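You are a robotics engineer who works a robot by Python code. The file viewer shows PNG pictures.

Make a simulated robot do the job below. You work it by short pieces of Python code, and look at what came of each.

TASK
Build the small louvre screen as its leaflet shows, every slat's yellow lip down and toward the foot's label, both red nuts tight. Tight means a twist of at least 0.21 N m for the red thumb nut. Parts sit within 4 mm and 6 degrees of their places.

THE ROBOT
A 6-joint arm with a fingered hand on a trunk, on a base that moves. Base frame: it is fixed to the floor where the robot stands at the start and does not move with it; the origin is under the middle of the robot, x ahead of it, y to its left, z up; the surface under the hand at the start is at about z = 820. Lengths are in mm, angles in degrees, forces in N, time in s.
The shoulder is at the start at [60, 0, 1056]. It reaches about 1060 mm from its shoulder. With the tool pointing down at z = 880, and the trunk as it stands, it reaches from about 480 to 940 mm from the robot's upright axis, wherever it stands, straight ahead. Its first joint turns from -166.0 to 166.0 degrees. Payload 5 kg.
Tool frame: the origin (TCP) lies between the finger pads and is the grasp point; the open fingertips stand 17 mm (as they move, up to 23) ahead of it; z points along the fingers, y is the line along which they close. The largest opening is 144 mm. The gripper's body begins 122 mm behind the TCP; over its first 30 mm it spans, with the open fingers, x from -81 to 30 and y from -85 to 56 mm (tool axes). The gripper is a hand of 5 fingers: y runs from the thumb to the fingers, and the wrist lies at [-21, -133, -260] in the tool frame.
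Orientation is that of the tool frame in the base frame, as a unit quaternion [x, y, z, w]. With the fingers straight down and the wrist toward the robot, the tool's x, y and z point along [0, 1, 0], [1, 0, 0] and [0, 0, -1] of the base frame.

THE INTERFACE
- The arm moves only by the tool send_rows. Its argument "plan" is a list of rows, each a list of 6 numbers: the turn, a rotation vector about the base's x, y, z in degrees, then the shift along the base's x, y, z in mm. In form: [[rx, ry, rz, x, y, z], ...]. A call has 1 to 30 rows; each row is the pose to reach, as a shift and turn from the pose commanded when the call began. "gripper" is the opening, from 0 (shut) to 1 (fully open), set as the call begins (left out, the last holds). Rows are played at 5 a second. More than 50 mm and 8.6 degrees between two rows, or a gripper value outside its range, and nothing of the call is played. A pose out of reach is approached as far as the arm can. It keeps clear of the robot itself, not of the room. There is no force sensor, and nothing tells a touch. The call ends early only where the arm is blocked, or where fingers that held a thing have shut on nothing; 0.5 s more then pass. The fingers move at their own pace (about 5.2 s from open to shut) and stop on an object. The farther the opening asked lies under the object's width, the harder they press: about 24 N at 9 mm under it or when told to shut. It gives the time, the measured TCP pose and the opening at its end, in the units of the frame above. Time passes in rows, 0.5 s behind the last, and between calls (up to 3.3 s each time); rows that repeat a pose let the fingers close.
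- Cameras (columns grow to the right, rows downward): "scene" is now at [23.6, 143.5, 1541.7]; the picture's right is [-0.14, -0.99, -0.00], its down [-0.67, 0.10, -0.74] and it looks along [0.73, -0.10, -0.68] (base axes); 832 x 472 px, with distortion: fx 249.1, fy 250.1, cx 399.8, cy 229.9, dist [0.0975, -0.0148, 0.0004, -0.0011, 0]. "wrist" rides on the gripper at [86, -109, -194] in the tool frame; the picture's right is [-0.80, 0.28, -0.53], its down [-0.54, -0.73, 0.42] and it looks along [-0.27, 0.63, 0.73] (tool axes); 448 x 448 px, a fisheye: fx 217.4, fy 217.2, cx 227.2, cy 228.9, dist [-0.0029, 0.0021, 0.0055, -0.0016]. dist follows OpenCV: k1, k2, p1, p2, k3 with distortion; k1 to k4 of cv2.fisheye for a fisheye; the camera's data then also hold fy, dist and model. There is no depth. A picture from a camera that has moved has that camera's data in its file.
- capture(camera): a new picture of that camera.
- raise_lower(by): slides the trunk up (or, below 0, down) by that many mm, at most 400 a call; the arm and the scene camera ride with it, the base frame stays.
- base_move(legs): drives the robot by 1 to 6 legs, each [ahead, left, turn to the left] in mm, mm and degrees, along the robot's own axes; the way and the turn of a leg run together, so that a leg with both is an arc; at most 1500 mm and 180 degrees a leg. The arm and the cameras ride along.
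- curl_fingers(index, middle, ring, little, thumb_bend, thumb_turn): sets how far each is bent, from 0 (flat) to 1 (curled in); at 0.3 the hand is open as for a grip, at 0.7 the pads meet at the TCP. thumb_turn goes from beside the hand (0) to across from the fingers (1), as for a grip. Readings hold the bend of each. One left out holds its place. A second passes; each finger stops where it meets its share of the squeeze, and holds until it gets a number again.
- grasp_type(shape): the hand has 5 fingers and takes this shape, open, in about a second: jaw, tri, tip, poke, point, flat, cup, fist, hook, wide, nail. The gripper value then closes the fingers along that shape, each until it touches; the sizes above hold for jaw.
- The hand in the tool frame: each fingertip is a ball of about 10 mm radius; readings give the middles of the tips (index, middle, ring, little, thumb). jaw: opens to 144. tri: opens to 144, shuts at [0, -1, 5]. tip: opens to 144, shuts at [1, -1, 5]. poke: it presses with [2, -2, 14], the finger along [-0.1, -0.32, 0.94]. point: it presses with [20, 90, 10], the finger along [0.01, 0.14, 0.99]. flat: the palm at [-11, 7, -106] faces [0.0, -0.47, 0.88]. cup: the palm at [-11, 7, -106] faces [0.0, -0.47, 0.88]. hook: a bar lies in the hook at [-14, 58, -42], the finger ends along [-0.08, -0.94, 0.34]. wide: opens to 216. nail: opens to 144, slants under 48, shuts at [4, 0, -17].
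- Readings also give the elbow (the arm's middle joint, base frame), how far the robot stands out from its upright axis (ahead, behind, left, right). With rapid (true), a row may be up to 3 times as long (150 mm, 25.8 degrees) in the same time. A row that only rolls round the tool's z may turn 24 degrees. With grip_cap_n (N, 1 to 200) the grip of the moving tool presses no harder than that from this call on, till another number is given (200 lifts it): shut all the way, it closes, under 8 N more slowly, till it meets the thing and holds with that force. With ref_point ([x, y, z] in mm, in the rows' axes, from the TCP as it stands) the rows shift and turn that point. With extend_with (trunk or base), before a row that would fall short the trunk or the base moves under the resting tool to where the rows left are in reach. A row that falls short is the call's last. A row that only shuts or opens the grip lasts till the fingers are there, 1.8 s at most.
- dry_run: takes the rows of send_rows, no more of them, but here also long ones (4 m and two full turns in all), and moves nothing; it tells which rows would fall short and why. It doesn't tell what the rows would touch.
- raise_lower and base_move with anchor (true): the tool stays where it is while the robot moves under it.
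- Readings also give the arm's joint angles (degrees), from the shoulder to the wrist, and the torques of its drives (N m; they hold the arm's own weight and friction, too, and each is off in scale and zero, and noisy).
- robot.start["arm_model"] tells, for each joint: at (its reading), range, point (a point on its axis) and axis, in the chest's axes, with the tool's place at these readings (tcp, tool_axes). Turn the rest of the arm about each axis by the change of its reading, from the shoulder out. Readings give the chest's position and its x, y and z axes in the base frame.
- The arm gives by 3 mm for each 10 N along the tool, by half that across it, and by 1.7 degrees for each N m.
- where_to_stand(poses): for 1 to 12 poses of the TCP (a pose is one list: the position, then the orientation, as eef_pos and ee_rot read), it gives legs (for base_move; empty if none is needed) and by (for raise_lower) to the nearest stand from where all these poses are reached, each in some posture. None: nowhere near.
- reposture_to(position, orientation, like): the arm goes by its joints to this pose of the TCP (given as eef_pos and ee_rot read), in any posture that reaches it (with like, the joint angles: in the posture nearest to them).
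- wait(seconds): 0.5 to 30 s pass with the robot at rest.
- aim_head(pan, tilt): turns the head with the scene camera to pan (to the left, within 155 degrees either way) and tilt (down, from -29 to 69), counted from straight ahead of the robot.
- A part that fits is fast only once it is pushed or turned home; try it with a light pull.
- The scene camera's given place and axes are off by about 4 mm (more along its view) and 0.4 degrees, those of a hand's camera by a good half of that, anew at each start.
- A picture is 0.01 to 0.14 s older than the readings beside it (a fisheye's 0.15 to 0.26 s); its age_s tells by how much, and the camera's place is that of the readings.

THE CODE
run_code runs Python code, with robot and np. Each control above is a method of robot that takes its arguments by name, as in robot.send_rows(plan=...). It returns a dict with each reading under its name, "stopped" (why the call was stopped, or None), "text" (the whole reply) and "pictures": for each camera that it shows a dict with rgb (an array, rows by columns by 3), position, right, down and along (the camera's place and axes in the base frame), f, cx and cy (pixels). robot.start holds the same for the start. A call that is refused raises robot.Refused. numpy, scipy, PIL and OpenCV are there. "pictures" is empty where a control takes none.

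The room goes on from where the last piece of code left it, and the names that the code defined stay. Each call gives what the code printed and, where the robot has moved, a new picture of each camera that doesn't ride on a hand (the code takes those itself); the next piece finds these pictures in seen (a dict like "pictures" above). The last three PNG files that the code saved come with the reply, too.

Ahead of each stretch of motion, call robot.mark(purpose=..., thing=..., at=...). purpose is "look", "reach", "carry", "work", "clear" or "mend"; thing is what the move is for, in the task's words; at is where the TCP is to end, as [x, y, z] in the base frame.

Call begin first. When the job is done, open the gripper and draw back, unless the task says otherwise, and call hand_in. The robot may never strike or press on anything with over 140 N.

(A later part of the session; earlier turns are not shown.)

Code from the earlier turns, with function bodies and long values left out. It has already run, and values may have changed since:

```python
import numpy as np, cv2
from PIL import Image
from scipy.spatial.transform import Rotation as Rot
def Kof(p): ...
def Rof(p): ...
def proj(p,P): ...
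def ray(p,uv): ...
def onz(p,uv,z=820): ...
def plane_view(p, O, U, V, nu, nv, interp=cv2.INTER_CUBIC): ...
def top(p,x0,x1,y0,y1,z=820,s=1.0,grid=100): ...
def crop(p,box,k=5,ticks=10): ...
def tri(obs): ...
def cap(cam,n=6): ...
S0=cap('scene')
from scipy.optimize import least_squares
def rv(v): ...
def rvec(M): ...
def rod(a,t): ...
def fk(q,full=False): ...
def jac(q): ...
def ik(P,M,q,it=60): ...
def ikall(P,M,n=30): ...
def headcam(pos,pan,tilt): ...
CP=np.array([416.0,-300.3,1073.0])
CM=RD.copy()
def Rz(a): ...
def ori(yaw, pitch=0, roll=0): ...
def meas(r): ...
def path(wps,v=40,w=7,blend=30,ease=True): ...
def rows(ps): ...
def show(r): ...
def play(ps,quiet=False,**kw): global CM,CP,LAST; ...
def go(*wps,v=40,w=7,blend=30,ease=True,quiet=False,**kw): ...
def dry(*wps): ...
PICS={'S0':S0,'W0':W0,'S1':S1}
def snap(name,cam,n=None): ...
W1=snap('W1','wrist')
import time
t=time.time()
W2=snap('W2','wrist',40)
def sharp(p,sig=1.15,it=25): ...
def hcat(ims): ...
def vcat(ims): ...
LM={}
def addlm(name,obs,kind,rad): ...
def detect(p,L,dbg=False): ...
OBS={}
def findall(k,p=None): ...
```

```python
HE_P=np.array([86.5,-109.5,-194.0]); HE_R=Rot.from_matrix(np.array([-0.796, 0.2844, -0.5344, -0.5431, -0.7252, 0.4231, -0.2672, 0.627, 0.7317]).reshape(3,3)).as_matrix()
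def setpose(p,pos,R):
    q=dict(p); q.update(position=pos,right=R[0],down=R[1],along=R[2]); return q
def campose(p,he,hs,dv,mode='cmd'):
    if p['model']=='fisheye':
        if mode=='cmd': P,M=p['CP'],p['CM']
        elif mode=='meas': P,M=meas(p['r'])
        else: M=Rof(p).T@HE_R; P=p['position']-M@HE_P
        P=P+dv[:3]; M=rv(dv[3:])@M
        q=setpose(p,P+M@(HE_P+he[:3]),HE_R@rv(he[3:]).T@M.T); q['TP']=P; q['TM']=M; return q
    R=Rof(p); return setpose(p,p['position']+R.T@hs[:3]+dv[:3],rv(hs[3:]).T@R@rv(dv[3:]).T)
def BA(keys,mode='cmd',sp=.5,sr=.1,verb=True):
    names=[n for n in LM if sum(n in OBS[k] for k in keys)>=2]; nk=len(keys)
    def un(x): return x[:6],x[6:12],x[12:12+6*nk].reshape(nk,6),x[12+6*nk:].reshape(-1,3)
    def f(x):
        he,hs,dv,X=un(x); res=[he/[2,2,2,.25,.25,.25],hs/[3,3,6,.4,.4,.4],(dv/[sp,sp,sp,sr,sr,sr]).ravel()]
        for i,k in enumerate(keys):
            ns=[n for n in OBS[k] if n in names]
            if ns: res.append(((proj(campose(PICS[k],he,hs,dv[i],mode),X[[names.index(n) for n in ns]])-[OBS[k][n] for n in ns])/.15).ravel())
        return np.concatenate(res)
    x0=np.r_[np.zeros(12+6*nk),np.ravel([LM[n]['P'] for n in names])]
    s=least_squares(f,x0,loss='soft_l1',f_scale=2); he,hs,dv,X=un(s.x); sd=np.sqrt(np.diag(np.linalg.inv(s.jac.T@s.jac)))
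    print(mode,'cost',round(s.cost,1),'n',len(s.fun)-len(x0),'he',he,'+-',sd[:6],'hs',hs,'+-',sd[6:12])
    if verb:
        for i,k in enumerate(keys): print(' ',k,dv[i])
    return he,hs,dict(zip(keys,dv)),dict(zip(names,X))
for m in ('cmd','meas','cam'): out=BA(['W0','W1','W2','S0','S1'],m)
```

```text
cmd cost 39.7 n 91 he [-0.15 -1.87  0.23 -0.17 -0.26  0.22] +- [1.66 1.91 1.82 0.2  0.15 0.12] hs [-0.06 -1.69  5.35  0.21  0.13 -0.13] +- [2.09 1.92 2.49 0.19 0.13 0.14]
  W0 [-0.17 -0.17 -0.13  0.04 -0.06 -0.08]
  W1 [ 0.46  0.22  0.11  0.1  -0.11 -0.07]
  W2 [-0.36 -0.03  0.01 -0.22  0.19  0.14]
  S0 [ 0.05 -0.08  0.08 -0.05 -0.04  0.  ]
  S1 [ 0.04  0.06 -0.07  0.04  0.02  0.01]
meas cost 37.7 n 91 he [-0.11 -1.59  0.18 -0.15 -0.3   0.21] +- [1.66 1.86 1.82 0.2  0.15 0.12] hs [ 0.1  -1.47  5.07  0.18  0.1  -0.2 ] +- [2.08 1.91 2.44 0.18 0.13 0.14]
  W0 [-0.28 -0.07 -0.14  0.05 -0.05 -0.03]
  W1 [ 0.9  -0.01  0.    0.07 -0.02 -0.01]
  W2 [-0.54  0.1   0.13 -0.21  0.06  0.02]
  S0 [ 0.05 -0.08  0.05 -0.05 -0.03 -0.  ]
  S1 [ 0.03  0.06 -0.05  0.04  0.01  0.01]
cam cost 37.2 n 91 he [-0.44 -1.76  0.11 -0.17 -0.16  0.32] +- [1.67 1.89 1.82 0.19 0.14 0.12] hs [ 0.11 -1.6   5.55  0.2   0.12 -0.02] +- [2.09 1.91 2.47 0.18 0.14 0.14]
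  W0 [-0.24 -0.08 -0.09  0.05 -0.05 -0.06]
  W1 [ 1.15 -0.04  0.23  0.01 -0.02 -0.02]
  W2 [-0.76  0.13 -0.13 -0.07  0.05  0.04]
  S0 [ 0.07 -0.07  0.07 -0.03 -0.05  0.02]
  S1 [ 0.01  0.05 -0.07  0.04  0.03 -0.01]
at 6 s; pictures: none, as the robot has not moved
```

```python
def campose(p,he,hs,dv,mode='mix'):
    if p['model']=='fisheye':
        M=Rof(p).T@HE_R; P=p['position']-M@HE_P
        if mode=='mix':
            Pm,Mm=meas(p['r']); P=(P+Pm)/2
            if np.linalg.norm(P-p['CP'])<2.5: P=(P+p['CP'])/2
        P=P+dv[:3]; M=rv(dv[3:])@M
        q=setpose(p,P+M@(HE_P+he[:3]),HE_R@rv(he[3:]).T@M.T); q['TP']=P; q['TM']=M; return q
    R=Rof(p); return setpose(p,p['position']+R.T@hs[:3]+dv[:3],rv(hs[3:]).T@R@rv(dv[3:]).T)
LM['upN']=dict(P=np.array([599,107,1008.]),kind='dark',rad=5.5); LM['upF']=dict(P=np.array([668,91,1008.]),kind='dark',rad=5.5)
for k,n in (('W1','upN'),('W2','upN'),('W1','upF')):
    L=dict(LM[n]); L['P']=onz(PICS[k],{('W1','upN'):(110.5,199.3),('W2','upN'):(212,275),('W1','upF'):(140.8,172.5)}[(k,n)],1008)[0]
    uv=detect(PICS[k],L); print(uv); OBS[k][n]=uv if uv is not None else proj(PICS[k],L['P'])[0]
LM['upN']['gone']=LM['upF']['gone']=True
HE,HS,DV,X=BA(['W0','W1','W2','S0','S1'],'mix',.5,.06)
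for n in X: LM[n]['P']=X[n]; print(n,X[n])
def C(k): return campose(PICS[k],HE,HS,DV.get(k,np.zeros(6)))
c=C('W2')
for he in (HE,HE*0):
    c=campose(W2,he,HS,DV['W2']); print(proj(c,c['TP']+np.array([[8.7,36.5,5],[-16,36.5,5]])@c['TM'].T))
print(W1['r']['fingertips'],W2['r']['fingertips'])
print(onz(C('W1'),OBS['W1']['upF'],X['upN'][2]))
crop(sharp(W2),(190,220,260,330),12).save('a.png')
```

```text
[110.61 199.36]
[212.08 275.31]
None
mix cost 36.2 n 92 he [-0.2  -2.32  0.06 -0.18 -0.26  0.25] +- [1.64 1.88 1.79 0.18 0.13 0.1 ] hs [-0.05 -1.74  4.74  0.18  0.13 -0.14] +- [2.03 1.89 2.34 0.17 0.12 0.12]
  W0 [-0.21 -0.16 -0.07  0.04 -0.02 -0.05]
  W1 [ 0.51  0.13 -0.04  0.01 -0.01 -0.01]
  W2 [-0.37  0.04  0.12 -0.06  0.03  0.05]
  S0 [ 0.09 -0.12  0.09 -0.03 -0.02  0.  ]
  S1 [ 0.01  0.11 -0.09  0.03  0.02  0.01]
scr1 [ 996.88   16.41 1148.86]
scr2 [ 981.31  -40.73 1148.67]
sqO [ 946.18  282.95 1035.24]
sqY [ 931.13  286.79 1008.9 ]
sqR [916.59 290.69 982.1 ]
sqB [887.59 298.81 928.7 ]
sqG [872.86 302.93 902.1 ]
sqK [858.17 306.9  875.64]
nut1 [530.28 -25.05 831.78]
nut2 [ 650.76 -154.8   832.17]
green [671.04 -38.73 830.03]
blue [743.2  320.59 829.04]
tipL [ 799.1   -59.86 1033.81]
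tipR [ 776.15 -308.75 1033.42]
rring [ 443.65 -448.52  833.58]
upN [ 596.69  105.19 1010.87]
[[223.78 244.34]
 [239.83 254.75]]
[[224.77 246.18]
 [240.89 256.61]]
[[7.8, 36.6, 5.1], [-16.5, 36.1, 3.9], [-38.4, 37.5, 0.0], [-60.7, 39.8, -17.7], [0.1, -37.6, 3.9]] [[7.8, 36.6, 5.1], [-16.5, 36.1, 3.9], [-38.4, 37.5, 0.0], [-60.7, 39.8, -17.7], [0.1, -37.6, 3.9]]
[[ 665.12   88.7  1010.87]]
at 6 s; pictures: a.png
```

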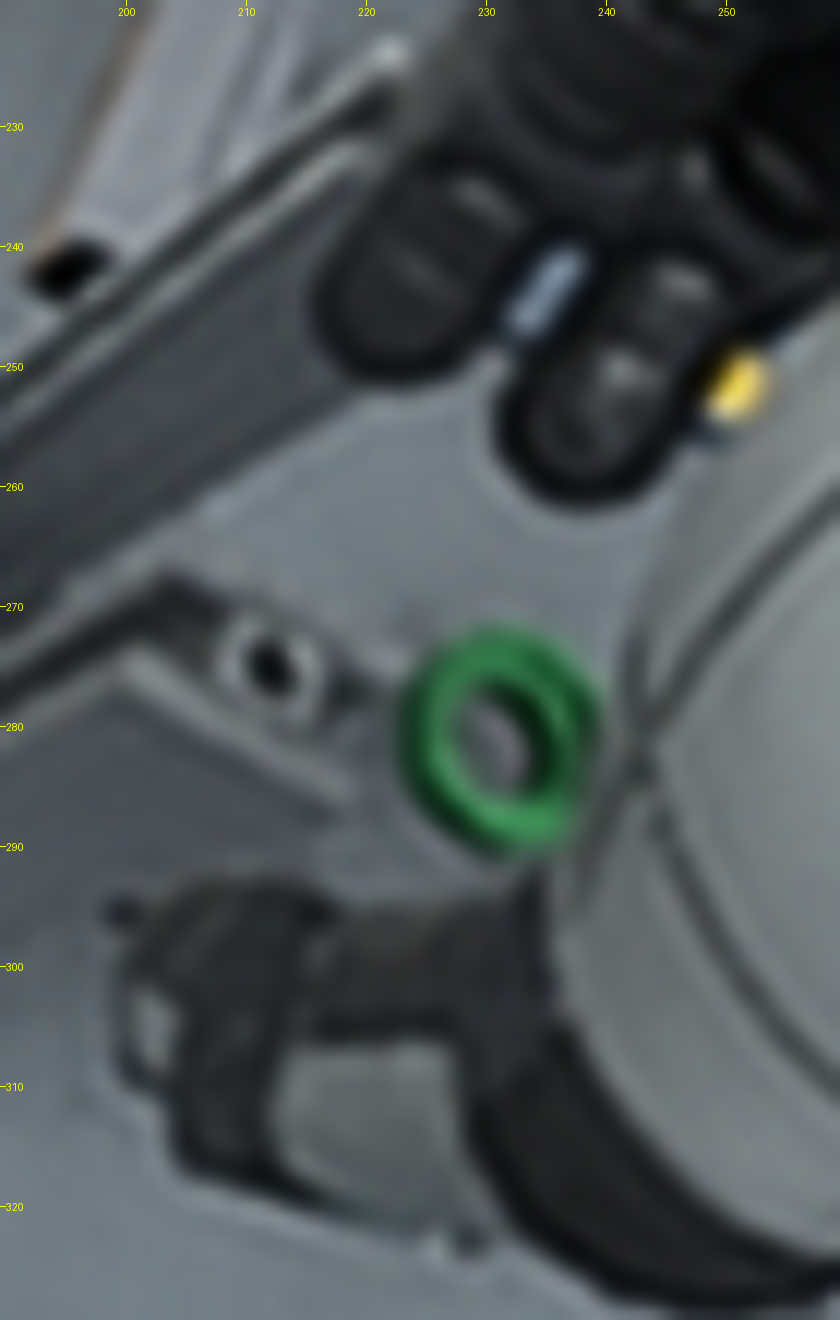

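```python
TOOLOBS=[([8.4,36.6,5],(222.9,244.1),.6),([-16.2,36.2,4.5],(238.0,254.8),.6)]
def toolcam(he=None,p=None):
    he=HE if he is None else he
    return setpose(p or W2,HE_P+he[:3],HE_R@rv(he[3:]).T)
def BA(keys,mode='mix',sp=.5,sr=.06,verb=True):
    names=[n for n in LM if sum(n in OBS[k] for k in keys)>=2]; nk=len(keys)
    def un(x): return x[:6],x[6:12],x[12:12+6*nk].reshape(nk,6),x[12+6*nk:].reshape(-1,3)
    idx=[]; cache={}
    for k in keys:
        ns=[n for n in OBS[k] if n in names]; idx.append(([names.index(n) for n in ns],np.array([OBS[k][n] for n in ns]),ns))
    def cp(k,he,hs,dv):
        key=(k,(he if PICS[k]['model']=='fisheye' else hs).tobytes(),dv.tobytes())
        if key not in cache: cache[key]=campose(PICS[k],he,hs,dv,mode)
        return cache[key]
    def f(x):
        he,hs,dv,X=un(x); res=[he/[2,2,2,.25,.25,.25],hs/[3,3,6,.4,.4,.4],(dv/[sp,sp,sp,sr,sr,sr]).ravel()]
        tc=toolcam(he)
        for P,uv,s in TOOLOBS: res.append((proj(tc,P)[0]-uv)/s)
        for i,k in enumerate(keys):
            if idx[i][0]: res.append(((proj(cp(k,he,hs,dv[i]),X[idx[i][0]])-idx[i][1])/.15).ravel())
        return np.concatenate(res)
    x0=np.r_[HE,HS,np.ravel([DV.get(k,np.zeros(6)) for k in keys]),np.ravel([LM[n]['P'] for n in names])]
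    s=least_squares(f,x0,loss='soft_l1',f_scale=2,max_nfev=25,x_scale='jac'); he,hs,dv,X=un(s.x); sd=np.sqrt(np.diag(np.linalg.inv(s.jac.T@s.jac)))
    print(mode,'cost',round(s.cost,1),'n',len(s.fun)-len(x0),'he',he,'+-',sd[:6],'hs',hs,'+-',sd[6:12])
    for i,k in enumerate(keys):
        if idx[i][0]:
            e=proj(cp(k,he,hs,dv[i]),X[idx[i][0]])-idx[i][1]; bad={n:np.round(v,1).tolist() for n,v in zip(idx[i][2],e) if np.linalg.norm(v)>.55}
            if verb or bad: print(' ',k,dv[i],len(e),bad)
    return he,hs,dict(zip(keys,dv)),dict(zip(names,X))
def runBA(keys,**kw):
    global HE,HS
    HE,HS,dv,X=BA(keys,**kw); DV.update(dv)
    for n in X: LM[n]['P']=X[n]
KEYS=['W0','W1','W2','S0','S1']; runBA(KEYS)
U=LM['upN']['P']; UF=onz(C('W1'),OBS['W1']['upF'],U[2])[0]; print(U,UF,np.degrees(np.arctan2(*(UF-U)[[1,0]])),LM['tipL']['P'],LM['tipR']['P'])
M=ori(-13.7); G=U+M@[3.3,0,0]; G[2]=994
r=go((G+[0,0,32],M),(G,M),v=15,gripper=0.27)
W3=snap('W3','wrist'); crop(sharp(W3),(130,200,290,340),8).save('a.png')
```

```text
mix cost 37.6 n 96 he [-1.48 -2.34 -0.82 -0.23 -0.3   0.24] +- [0.95 1.26 1.48 0.16 0.12 0.1 ] hs [ 0.84 -1.88  4.47  0.25  0.16 -0.18] +- [1.75 1.83 2.15 0.13 0.11 0.11]
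  W0 [-0.28 -0.11 -0.05  0.04 -0.02 -0.04] 13 {'blue': [0.5, -0.1]}
  W1 [ 0.49  0.16 -0.03  0.01 -0.01 -0.01] 15 {}
  W2 [-0.28 -0.01  0.07 -0.06  0.03  0.04] 13 {}
  S0 [ 0.05 -0.16  0.09 -0.04 -0.02 -0.  ] 15 {'tipL': [0.2, 0.9]}
  S1 [ 0.05  0.11 -0.07  0.03  0.01  0.01] 14 {}
[ 596.63  103.74 1011.95] [ 665.1    87.28 1011.95] -13.518390180437523 [ 799.    -61.2  1035.18] [ 776.04 -309.99 1034.99]
t 7.2 stop None pos [598.5 106.9 993.9] dP [ 1.09 -0.05 -0.1 ] dR [ 0.02  0.16 -0.11] w 39.9 q [-16.2, -0.2, 0.0, 117.7, -42.7, 39.3, 42.5] tq [0.24, -20.74, 0.21, -14.54, -0.87, -1.43, 0.19] chest [0.6, 0.3, 1055.4]
at 7 s; pictures: scene, a.png
```

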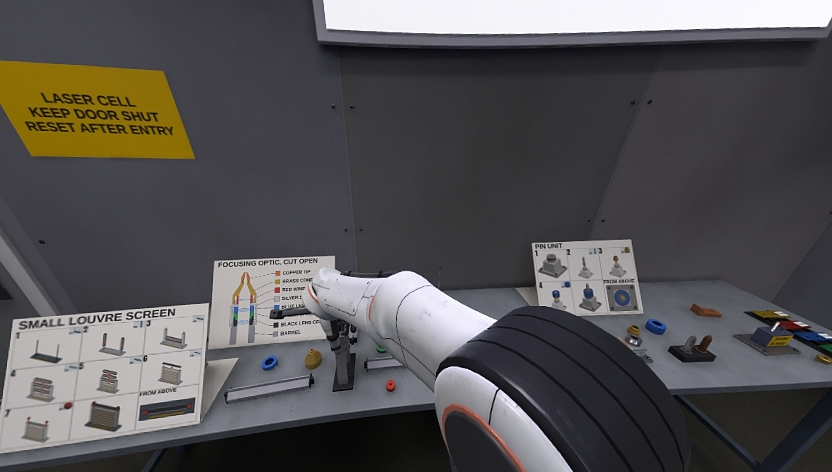

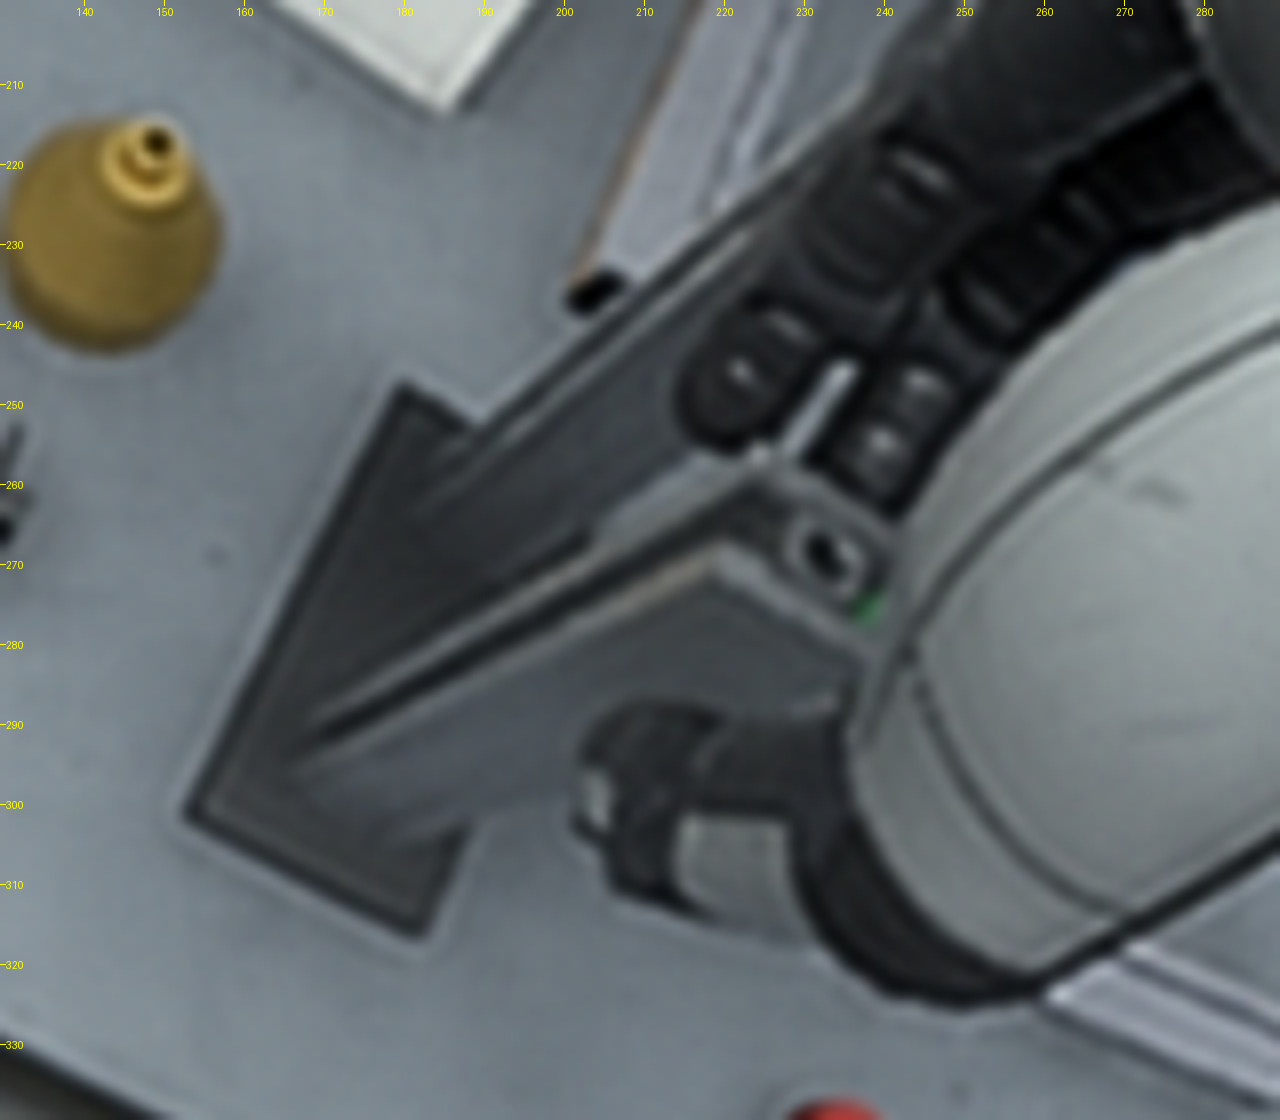

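```python
def addview(k):
    findall(k,C(k)); 
    if k not in KEYS: KEYS.append(k)
addview('W3'); OBS['W3']['upN']=np.array([232.6,268.3]); runBA(KEYS)
c=C('W3'); print(LM['upN']['P'], c['TM'].T@(LM['upN']['P']-c['TP']))
def hold(n=1,**kw): return play([(CP,CM)]*n,**kw)
r=hold(1,gripper=0.0); print(r['fingertips'],r['bend'])
W4=snap('W4','wrist'); crop(sharp(W4),(130,200,290,340),8).save('a.png')
```

```text
W3 {'scr1': [-0.6, -0.1], 'scr2': [-0.2, -0.0], 'sqO': [-0.1, -0.2], 'sqY': [-0.2, -0.2], 'sqR': [-0.2, -0.2], 'sqB': [-0.2, -0.2], 'sqG': [-0.1, -0.2], 'sqK': [-0.1, -0.2], 'nut1': [-0.3, -0.1], 'blue': [-0.3, -0.4]}
mix cost 42.8 n 118 he [-1.63 -2.41 -0.7  -0.27 -0.26  0.24] +- [0.92 1.25 1.47 0.15 0.11 0.1 ] hs [ 0.81 -1.93  4.14  0.26  0.15 -0.14] +- [1.72 1.82 2.13 0.13 0.11 0.11]
  W0 [-0.31 -0.15 -0.16  0.03 -0.01 -0.05] 13 {'blue': [0.5, -0.1]}
  W1 [ 0.69  0.27  0.04  0.03  0.02 -0.01] 15 {}
  W2 [ 0.06  0.32  0.17 -0.05  0.05  0.03] 13 {}
  S0 [ 0.05 -0.13  0.09 -0.03 -0.02  0.  ] 15 {'tipL': [0.2, 0.9]}
  S1 [ 0.04  0.09 -0.07  0.03  0.01  0.01] 14 {}
  W3 [-0.47 -0.42 -0.08 -0.02 -0.07  0.02] 11 {}
[ 597.33  103.93 1011.67] [ -2.97   0.42 -17.68]
t 9.0 stop None pos [598.2 107.  994.1] dP [0.79 0.05 0.1 ] dR [ 0.09  0.07 -0.11] w 15.8 q [-16.2, -0.3, 0.0, 117.8, -42.8, 39.2, 42.7] tq [-0.17, -21.33, 0.11, -14.39, -0.81, -1.3, 0.16] chest [0.7, 0.3, 1055.4]
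[[7.6, 17.4, 5.9], [-15.6, 18.3, 5.3], [-38.9, 13.1, 0.2], [-59.3, 15.4, -17.1], [-0.2, -17.9, 2.7]] [0.66, 0.66, 0.69, 0.69, 0.65, 1.0]
at 9 s; pictures: scene, a.png
```

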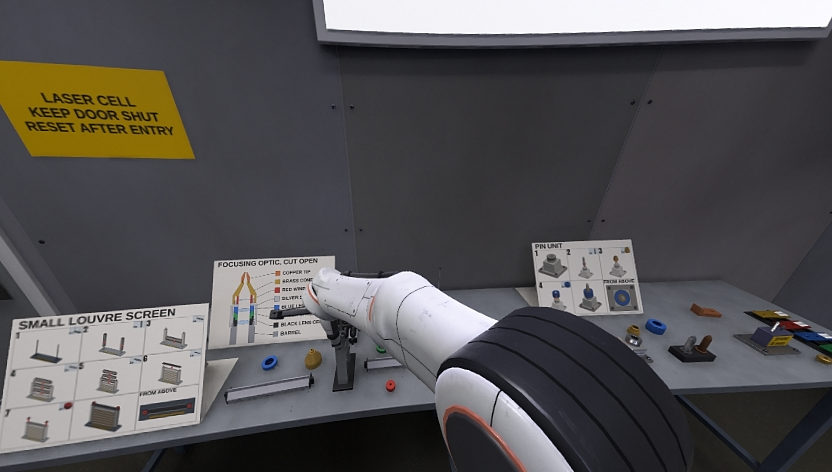

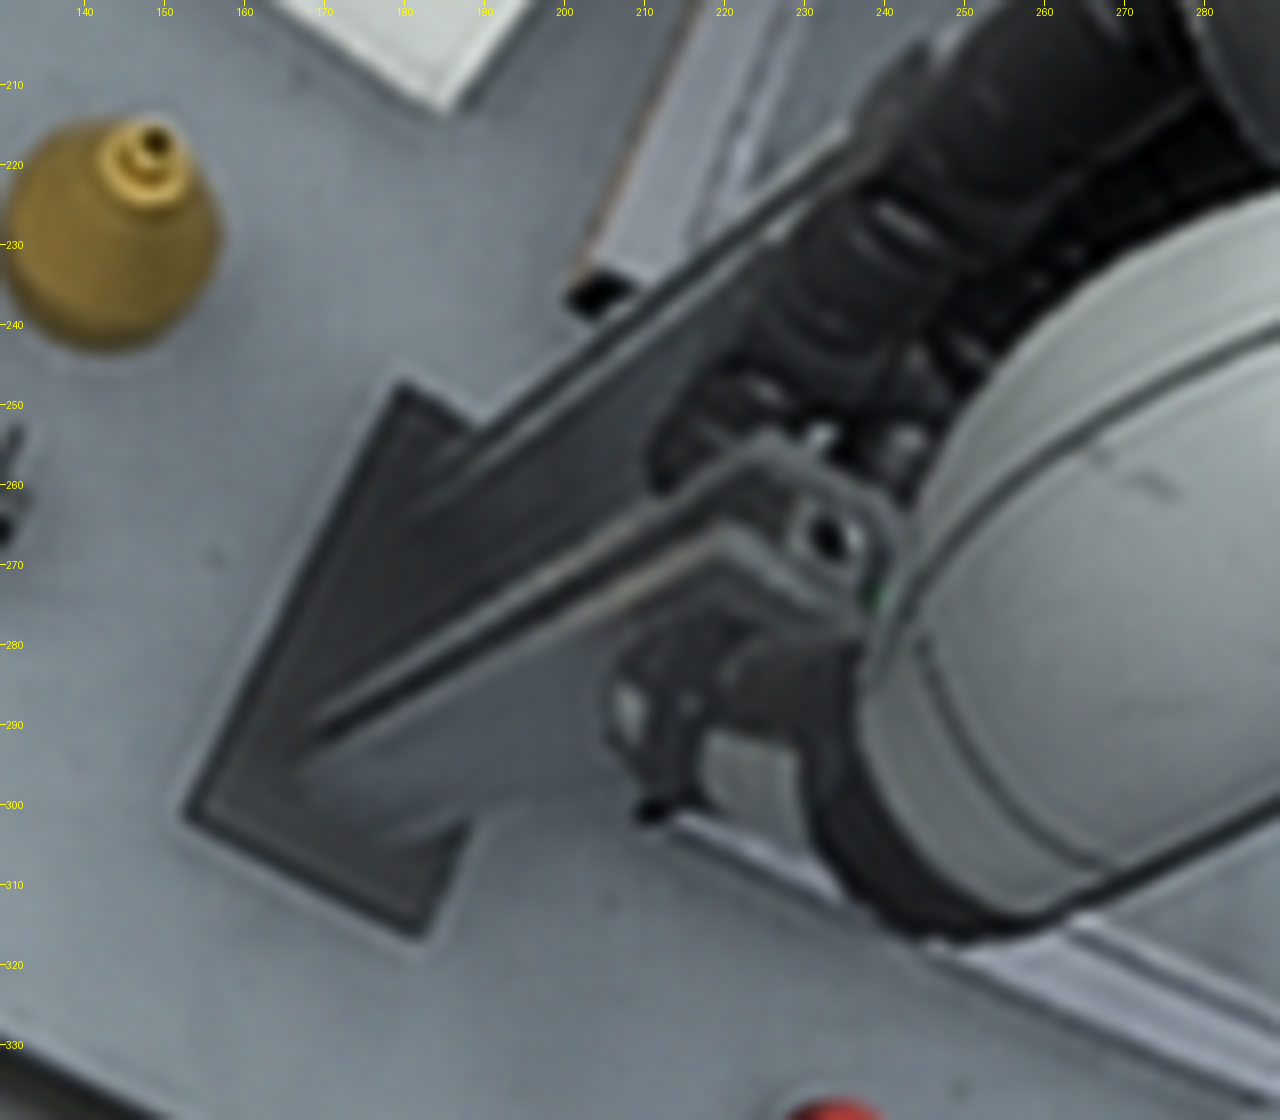

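```python
robot.mark(purpose='carry',thing='first upright, onto the left rod',at=[799,-58,1000])
G1=CP.copy()
r=go((G1+[0,0,35],None),v=10)
W5=snap('W5','wrist'); S5=snap('S5','scene'); hcat([crop(sharp(W5),(130,200,290,340),7),crop(S5,(315,300,375,400),10)]).save('a.png')
```

```text
t 10.6 stop None pos [ 596.9  107.5 1028.3] dP [-0.51  0.55 -0.7 ] dR [ 0.11  0.23 -0.11] w 15.5 q [-16.3, -2.2, 0.0, 114.7, -40.5, 44.5, 36.8] tq [-0.22, -21.53, -0.1, -16.02, -0.84, -1.51, 0.19] chest [0.7, 0.3, 1055.4]
at 11 s; pictures: scene, a.png
```

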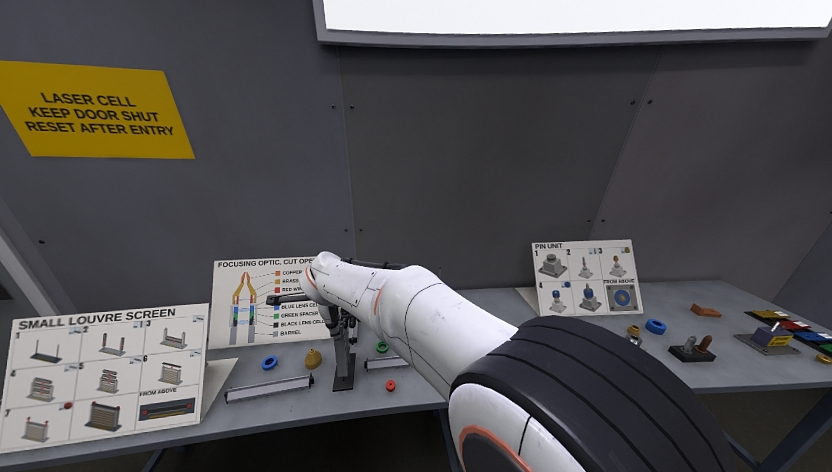

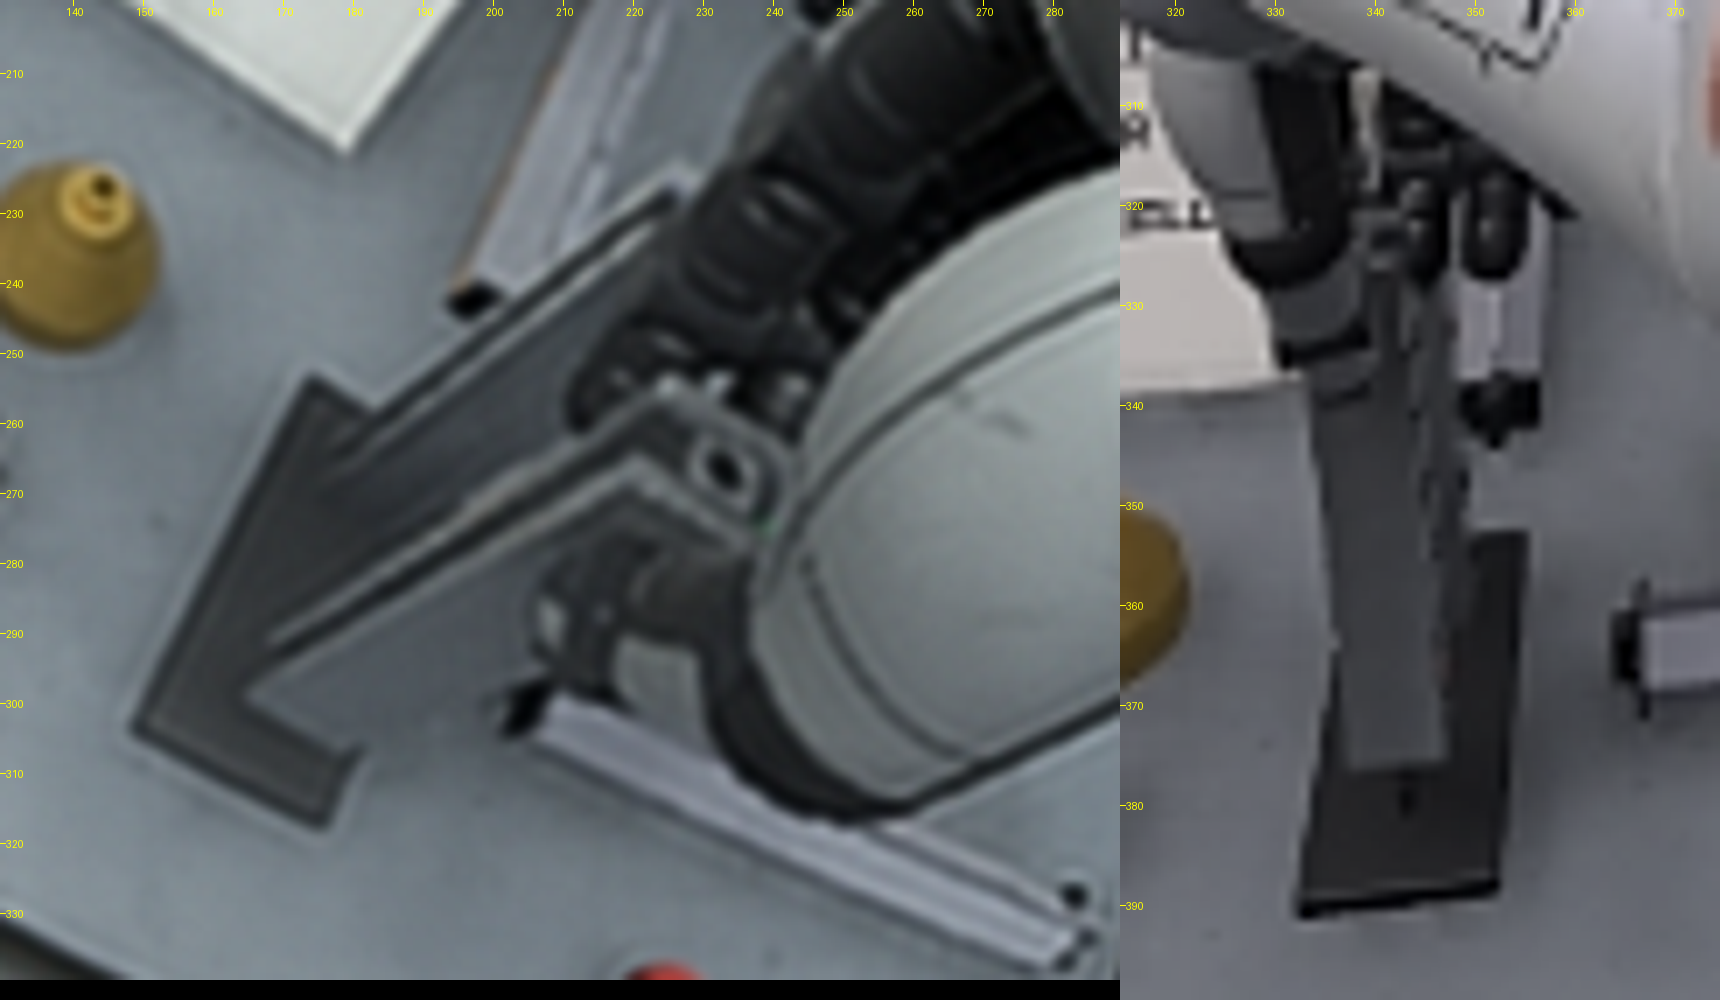

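```python
pts=[[799,-61,1100],[799,-61,830],[776,-310,1100],[776,-310,830],[530,-25,830],[997,16,1148]]
for pan in (20,25,30):
  for tilt in (25,35,45): print(pan,tilt,proj(headcam([-50+80*np.cos(np.radians(pan)),154+80*np.sin(np.radians(pan)),1555],pan,tilt),pts).round().tolist())
dry((G1+[0,0,130],None),([700,20,1262],ori(-9)),([800,-58,1262],ori(-5.3)),([800,-58,1000],None))
```

```text
20 25 [[564.0, 277.0], [543.0, 343.0], [687.0, 305.0], [645.0, 378.0], [545.0, 423.0], [531.0, 232.0]]
20 35 [[561.0, 231.0], [534.0, 291.0], [676.0, 255.0], [623.0, 319.0], [527.0, 356.0], [533.0, 187.0]]
20 45 [[563.0, 185.0], [529.0, 245.0], [676.0, 207.0], [612.0, 269.0], [517.0, 303.0], [541.0, 138.0]]
25 25 [[597.0, 287.0], [571.0, 356.0], [745.0, 326.0], [689.0, 403.0], [571.0, 441.0], [561.0, 237.0]]
25 35 [[592.0, 240.0], [558.0, 302.0], [727.0, 273.0], [659.0, 339.0], [548.0, 370.0], [563.0, 192.0]]
25 45 [[594.0, 194.0], [552.0, 255.0], [722.0, 225.0], [642.0, 287.0], [535.0, 314.0], [572.0, 143.0]]
30 25 [[636.0, 300.0], [603.0, 372.0], [815.0, 354.0], [742.0, 435.0], [600.0, 463.0], [595.0, 245.0]]
30 35 [[627.0, 252.0], [585.0, 315.0], [788.0, 298.0], [701.0, 365.0], [571.0, 386.0], [597.0, 199.0]]
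30 45 [[628.0, 205.0], [576.0, 266.0], [776.0, 247.0], [677.0, 308.0], [554.0, 327.0], [606.0, 150.0]]
every row is in reach
fingertips at the last pose, as now bent (base frame): [[819.0, -51.0, 994.0], [816.0, -75.0, 995.0], [809.0, -98.0, 1000.0], [810.0, -119.0, 1017.0], [782.0, -56.0, 996.0]]
at 11 s; pictures: scene
```

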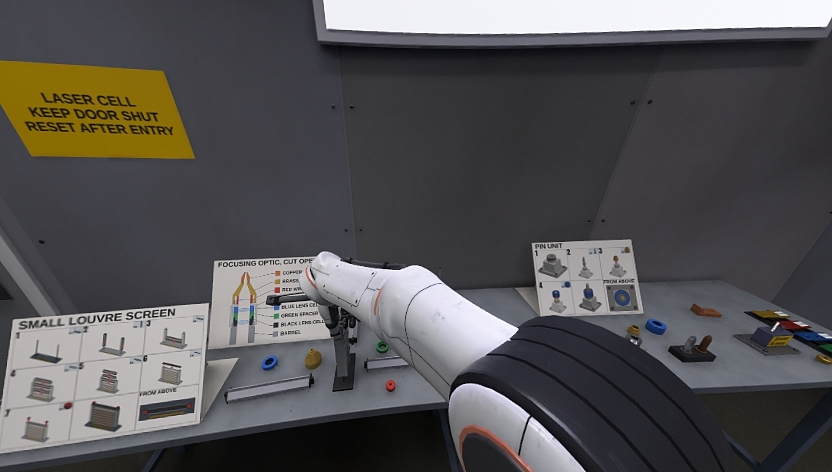

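```python
r=go((G1+[0,0,140],None),([625,60,1235],ori(-11)),([800,-58,1255],ori(-5.3)),v=30)
LAST=robot.aim_head(pan=28,tilt=33)
W6=snap('W6','wrist',20); S6=snap('S6','scene'); addview('W6'); addview('S6')
crop(sharp(W6),(0,0,448,448),3,20).save('b.png')
hcat([crop(sharp(W6),(120,220,260,350),7),crop(S6,(570,200,660,330),8)]).save('a.png')
```

```text
t 15.0 stop None pos [ 800.1  -57.8 1256. ] dP [0.1 0.2 1. ] dR [-0.15  0.33  0.19] w 15.6 q [6.3, 40.0, 0.0, 23.7, -28.1, 95.1, -29.8] tq [-0.05, -36.96, -0.08, -13.89, 0.33, -1.78, 0.28] chest [1.4, 0.6, 1055.3]
W6 {'scr1': [-0.2, -0.4], 'scr2': [0.2, -1.1], 'sqO': [0.3, -0.0], 'sqY': [0.3, -0.1], 'sqR': [0.3, -0.2], 'sqB': [0.2, -0.2], 'sqG': [0.3, -0.2], 'sqK': [0.3, -0.2], 'nut1': [0.2, -0.8], 'nut2': [0.2, -0.7], 'green': [0.2, -0.4], 'blue': [0.5, -0.6]}
S6 {'scr1': [-1.4, -0.3], 'scr2': [-1.0, -0.3], 'sqO': [-0.6, -0.3], 'sqY': [-0.7, -0.4], 'sqR': [-0.7, -0.4], 'sqB': [-0.7, -0.4], 'sqG': [-0.7, -0.4], 'sqK': [-0.6, -0.4], 'nut1': [-1.4, -0.8], 'nut2': [-1.5, -0.5], 'green': [-0.9, -0.6], 'blue': [-0.6, -0.4], 'tipL': [-1.2, -0.3]}
at 17 s; pictures: scene, b.png, a.png
```

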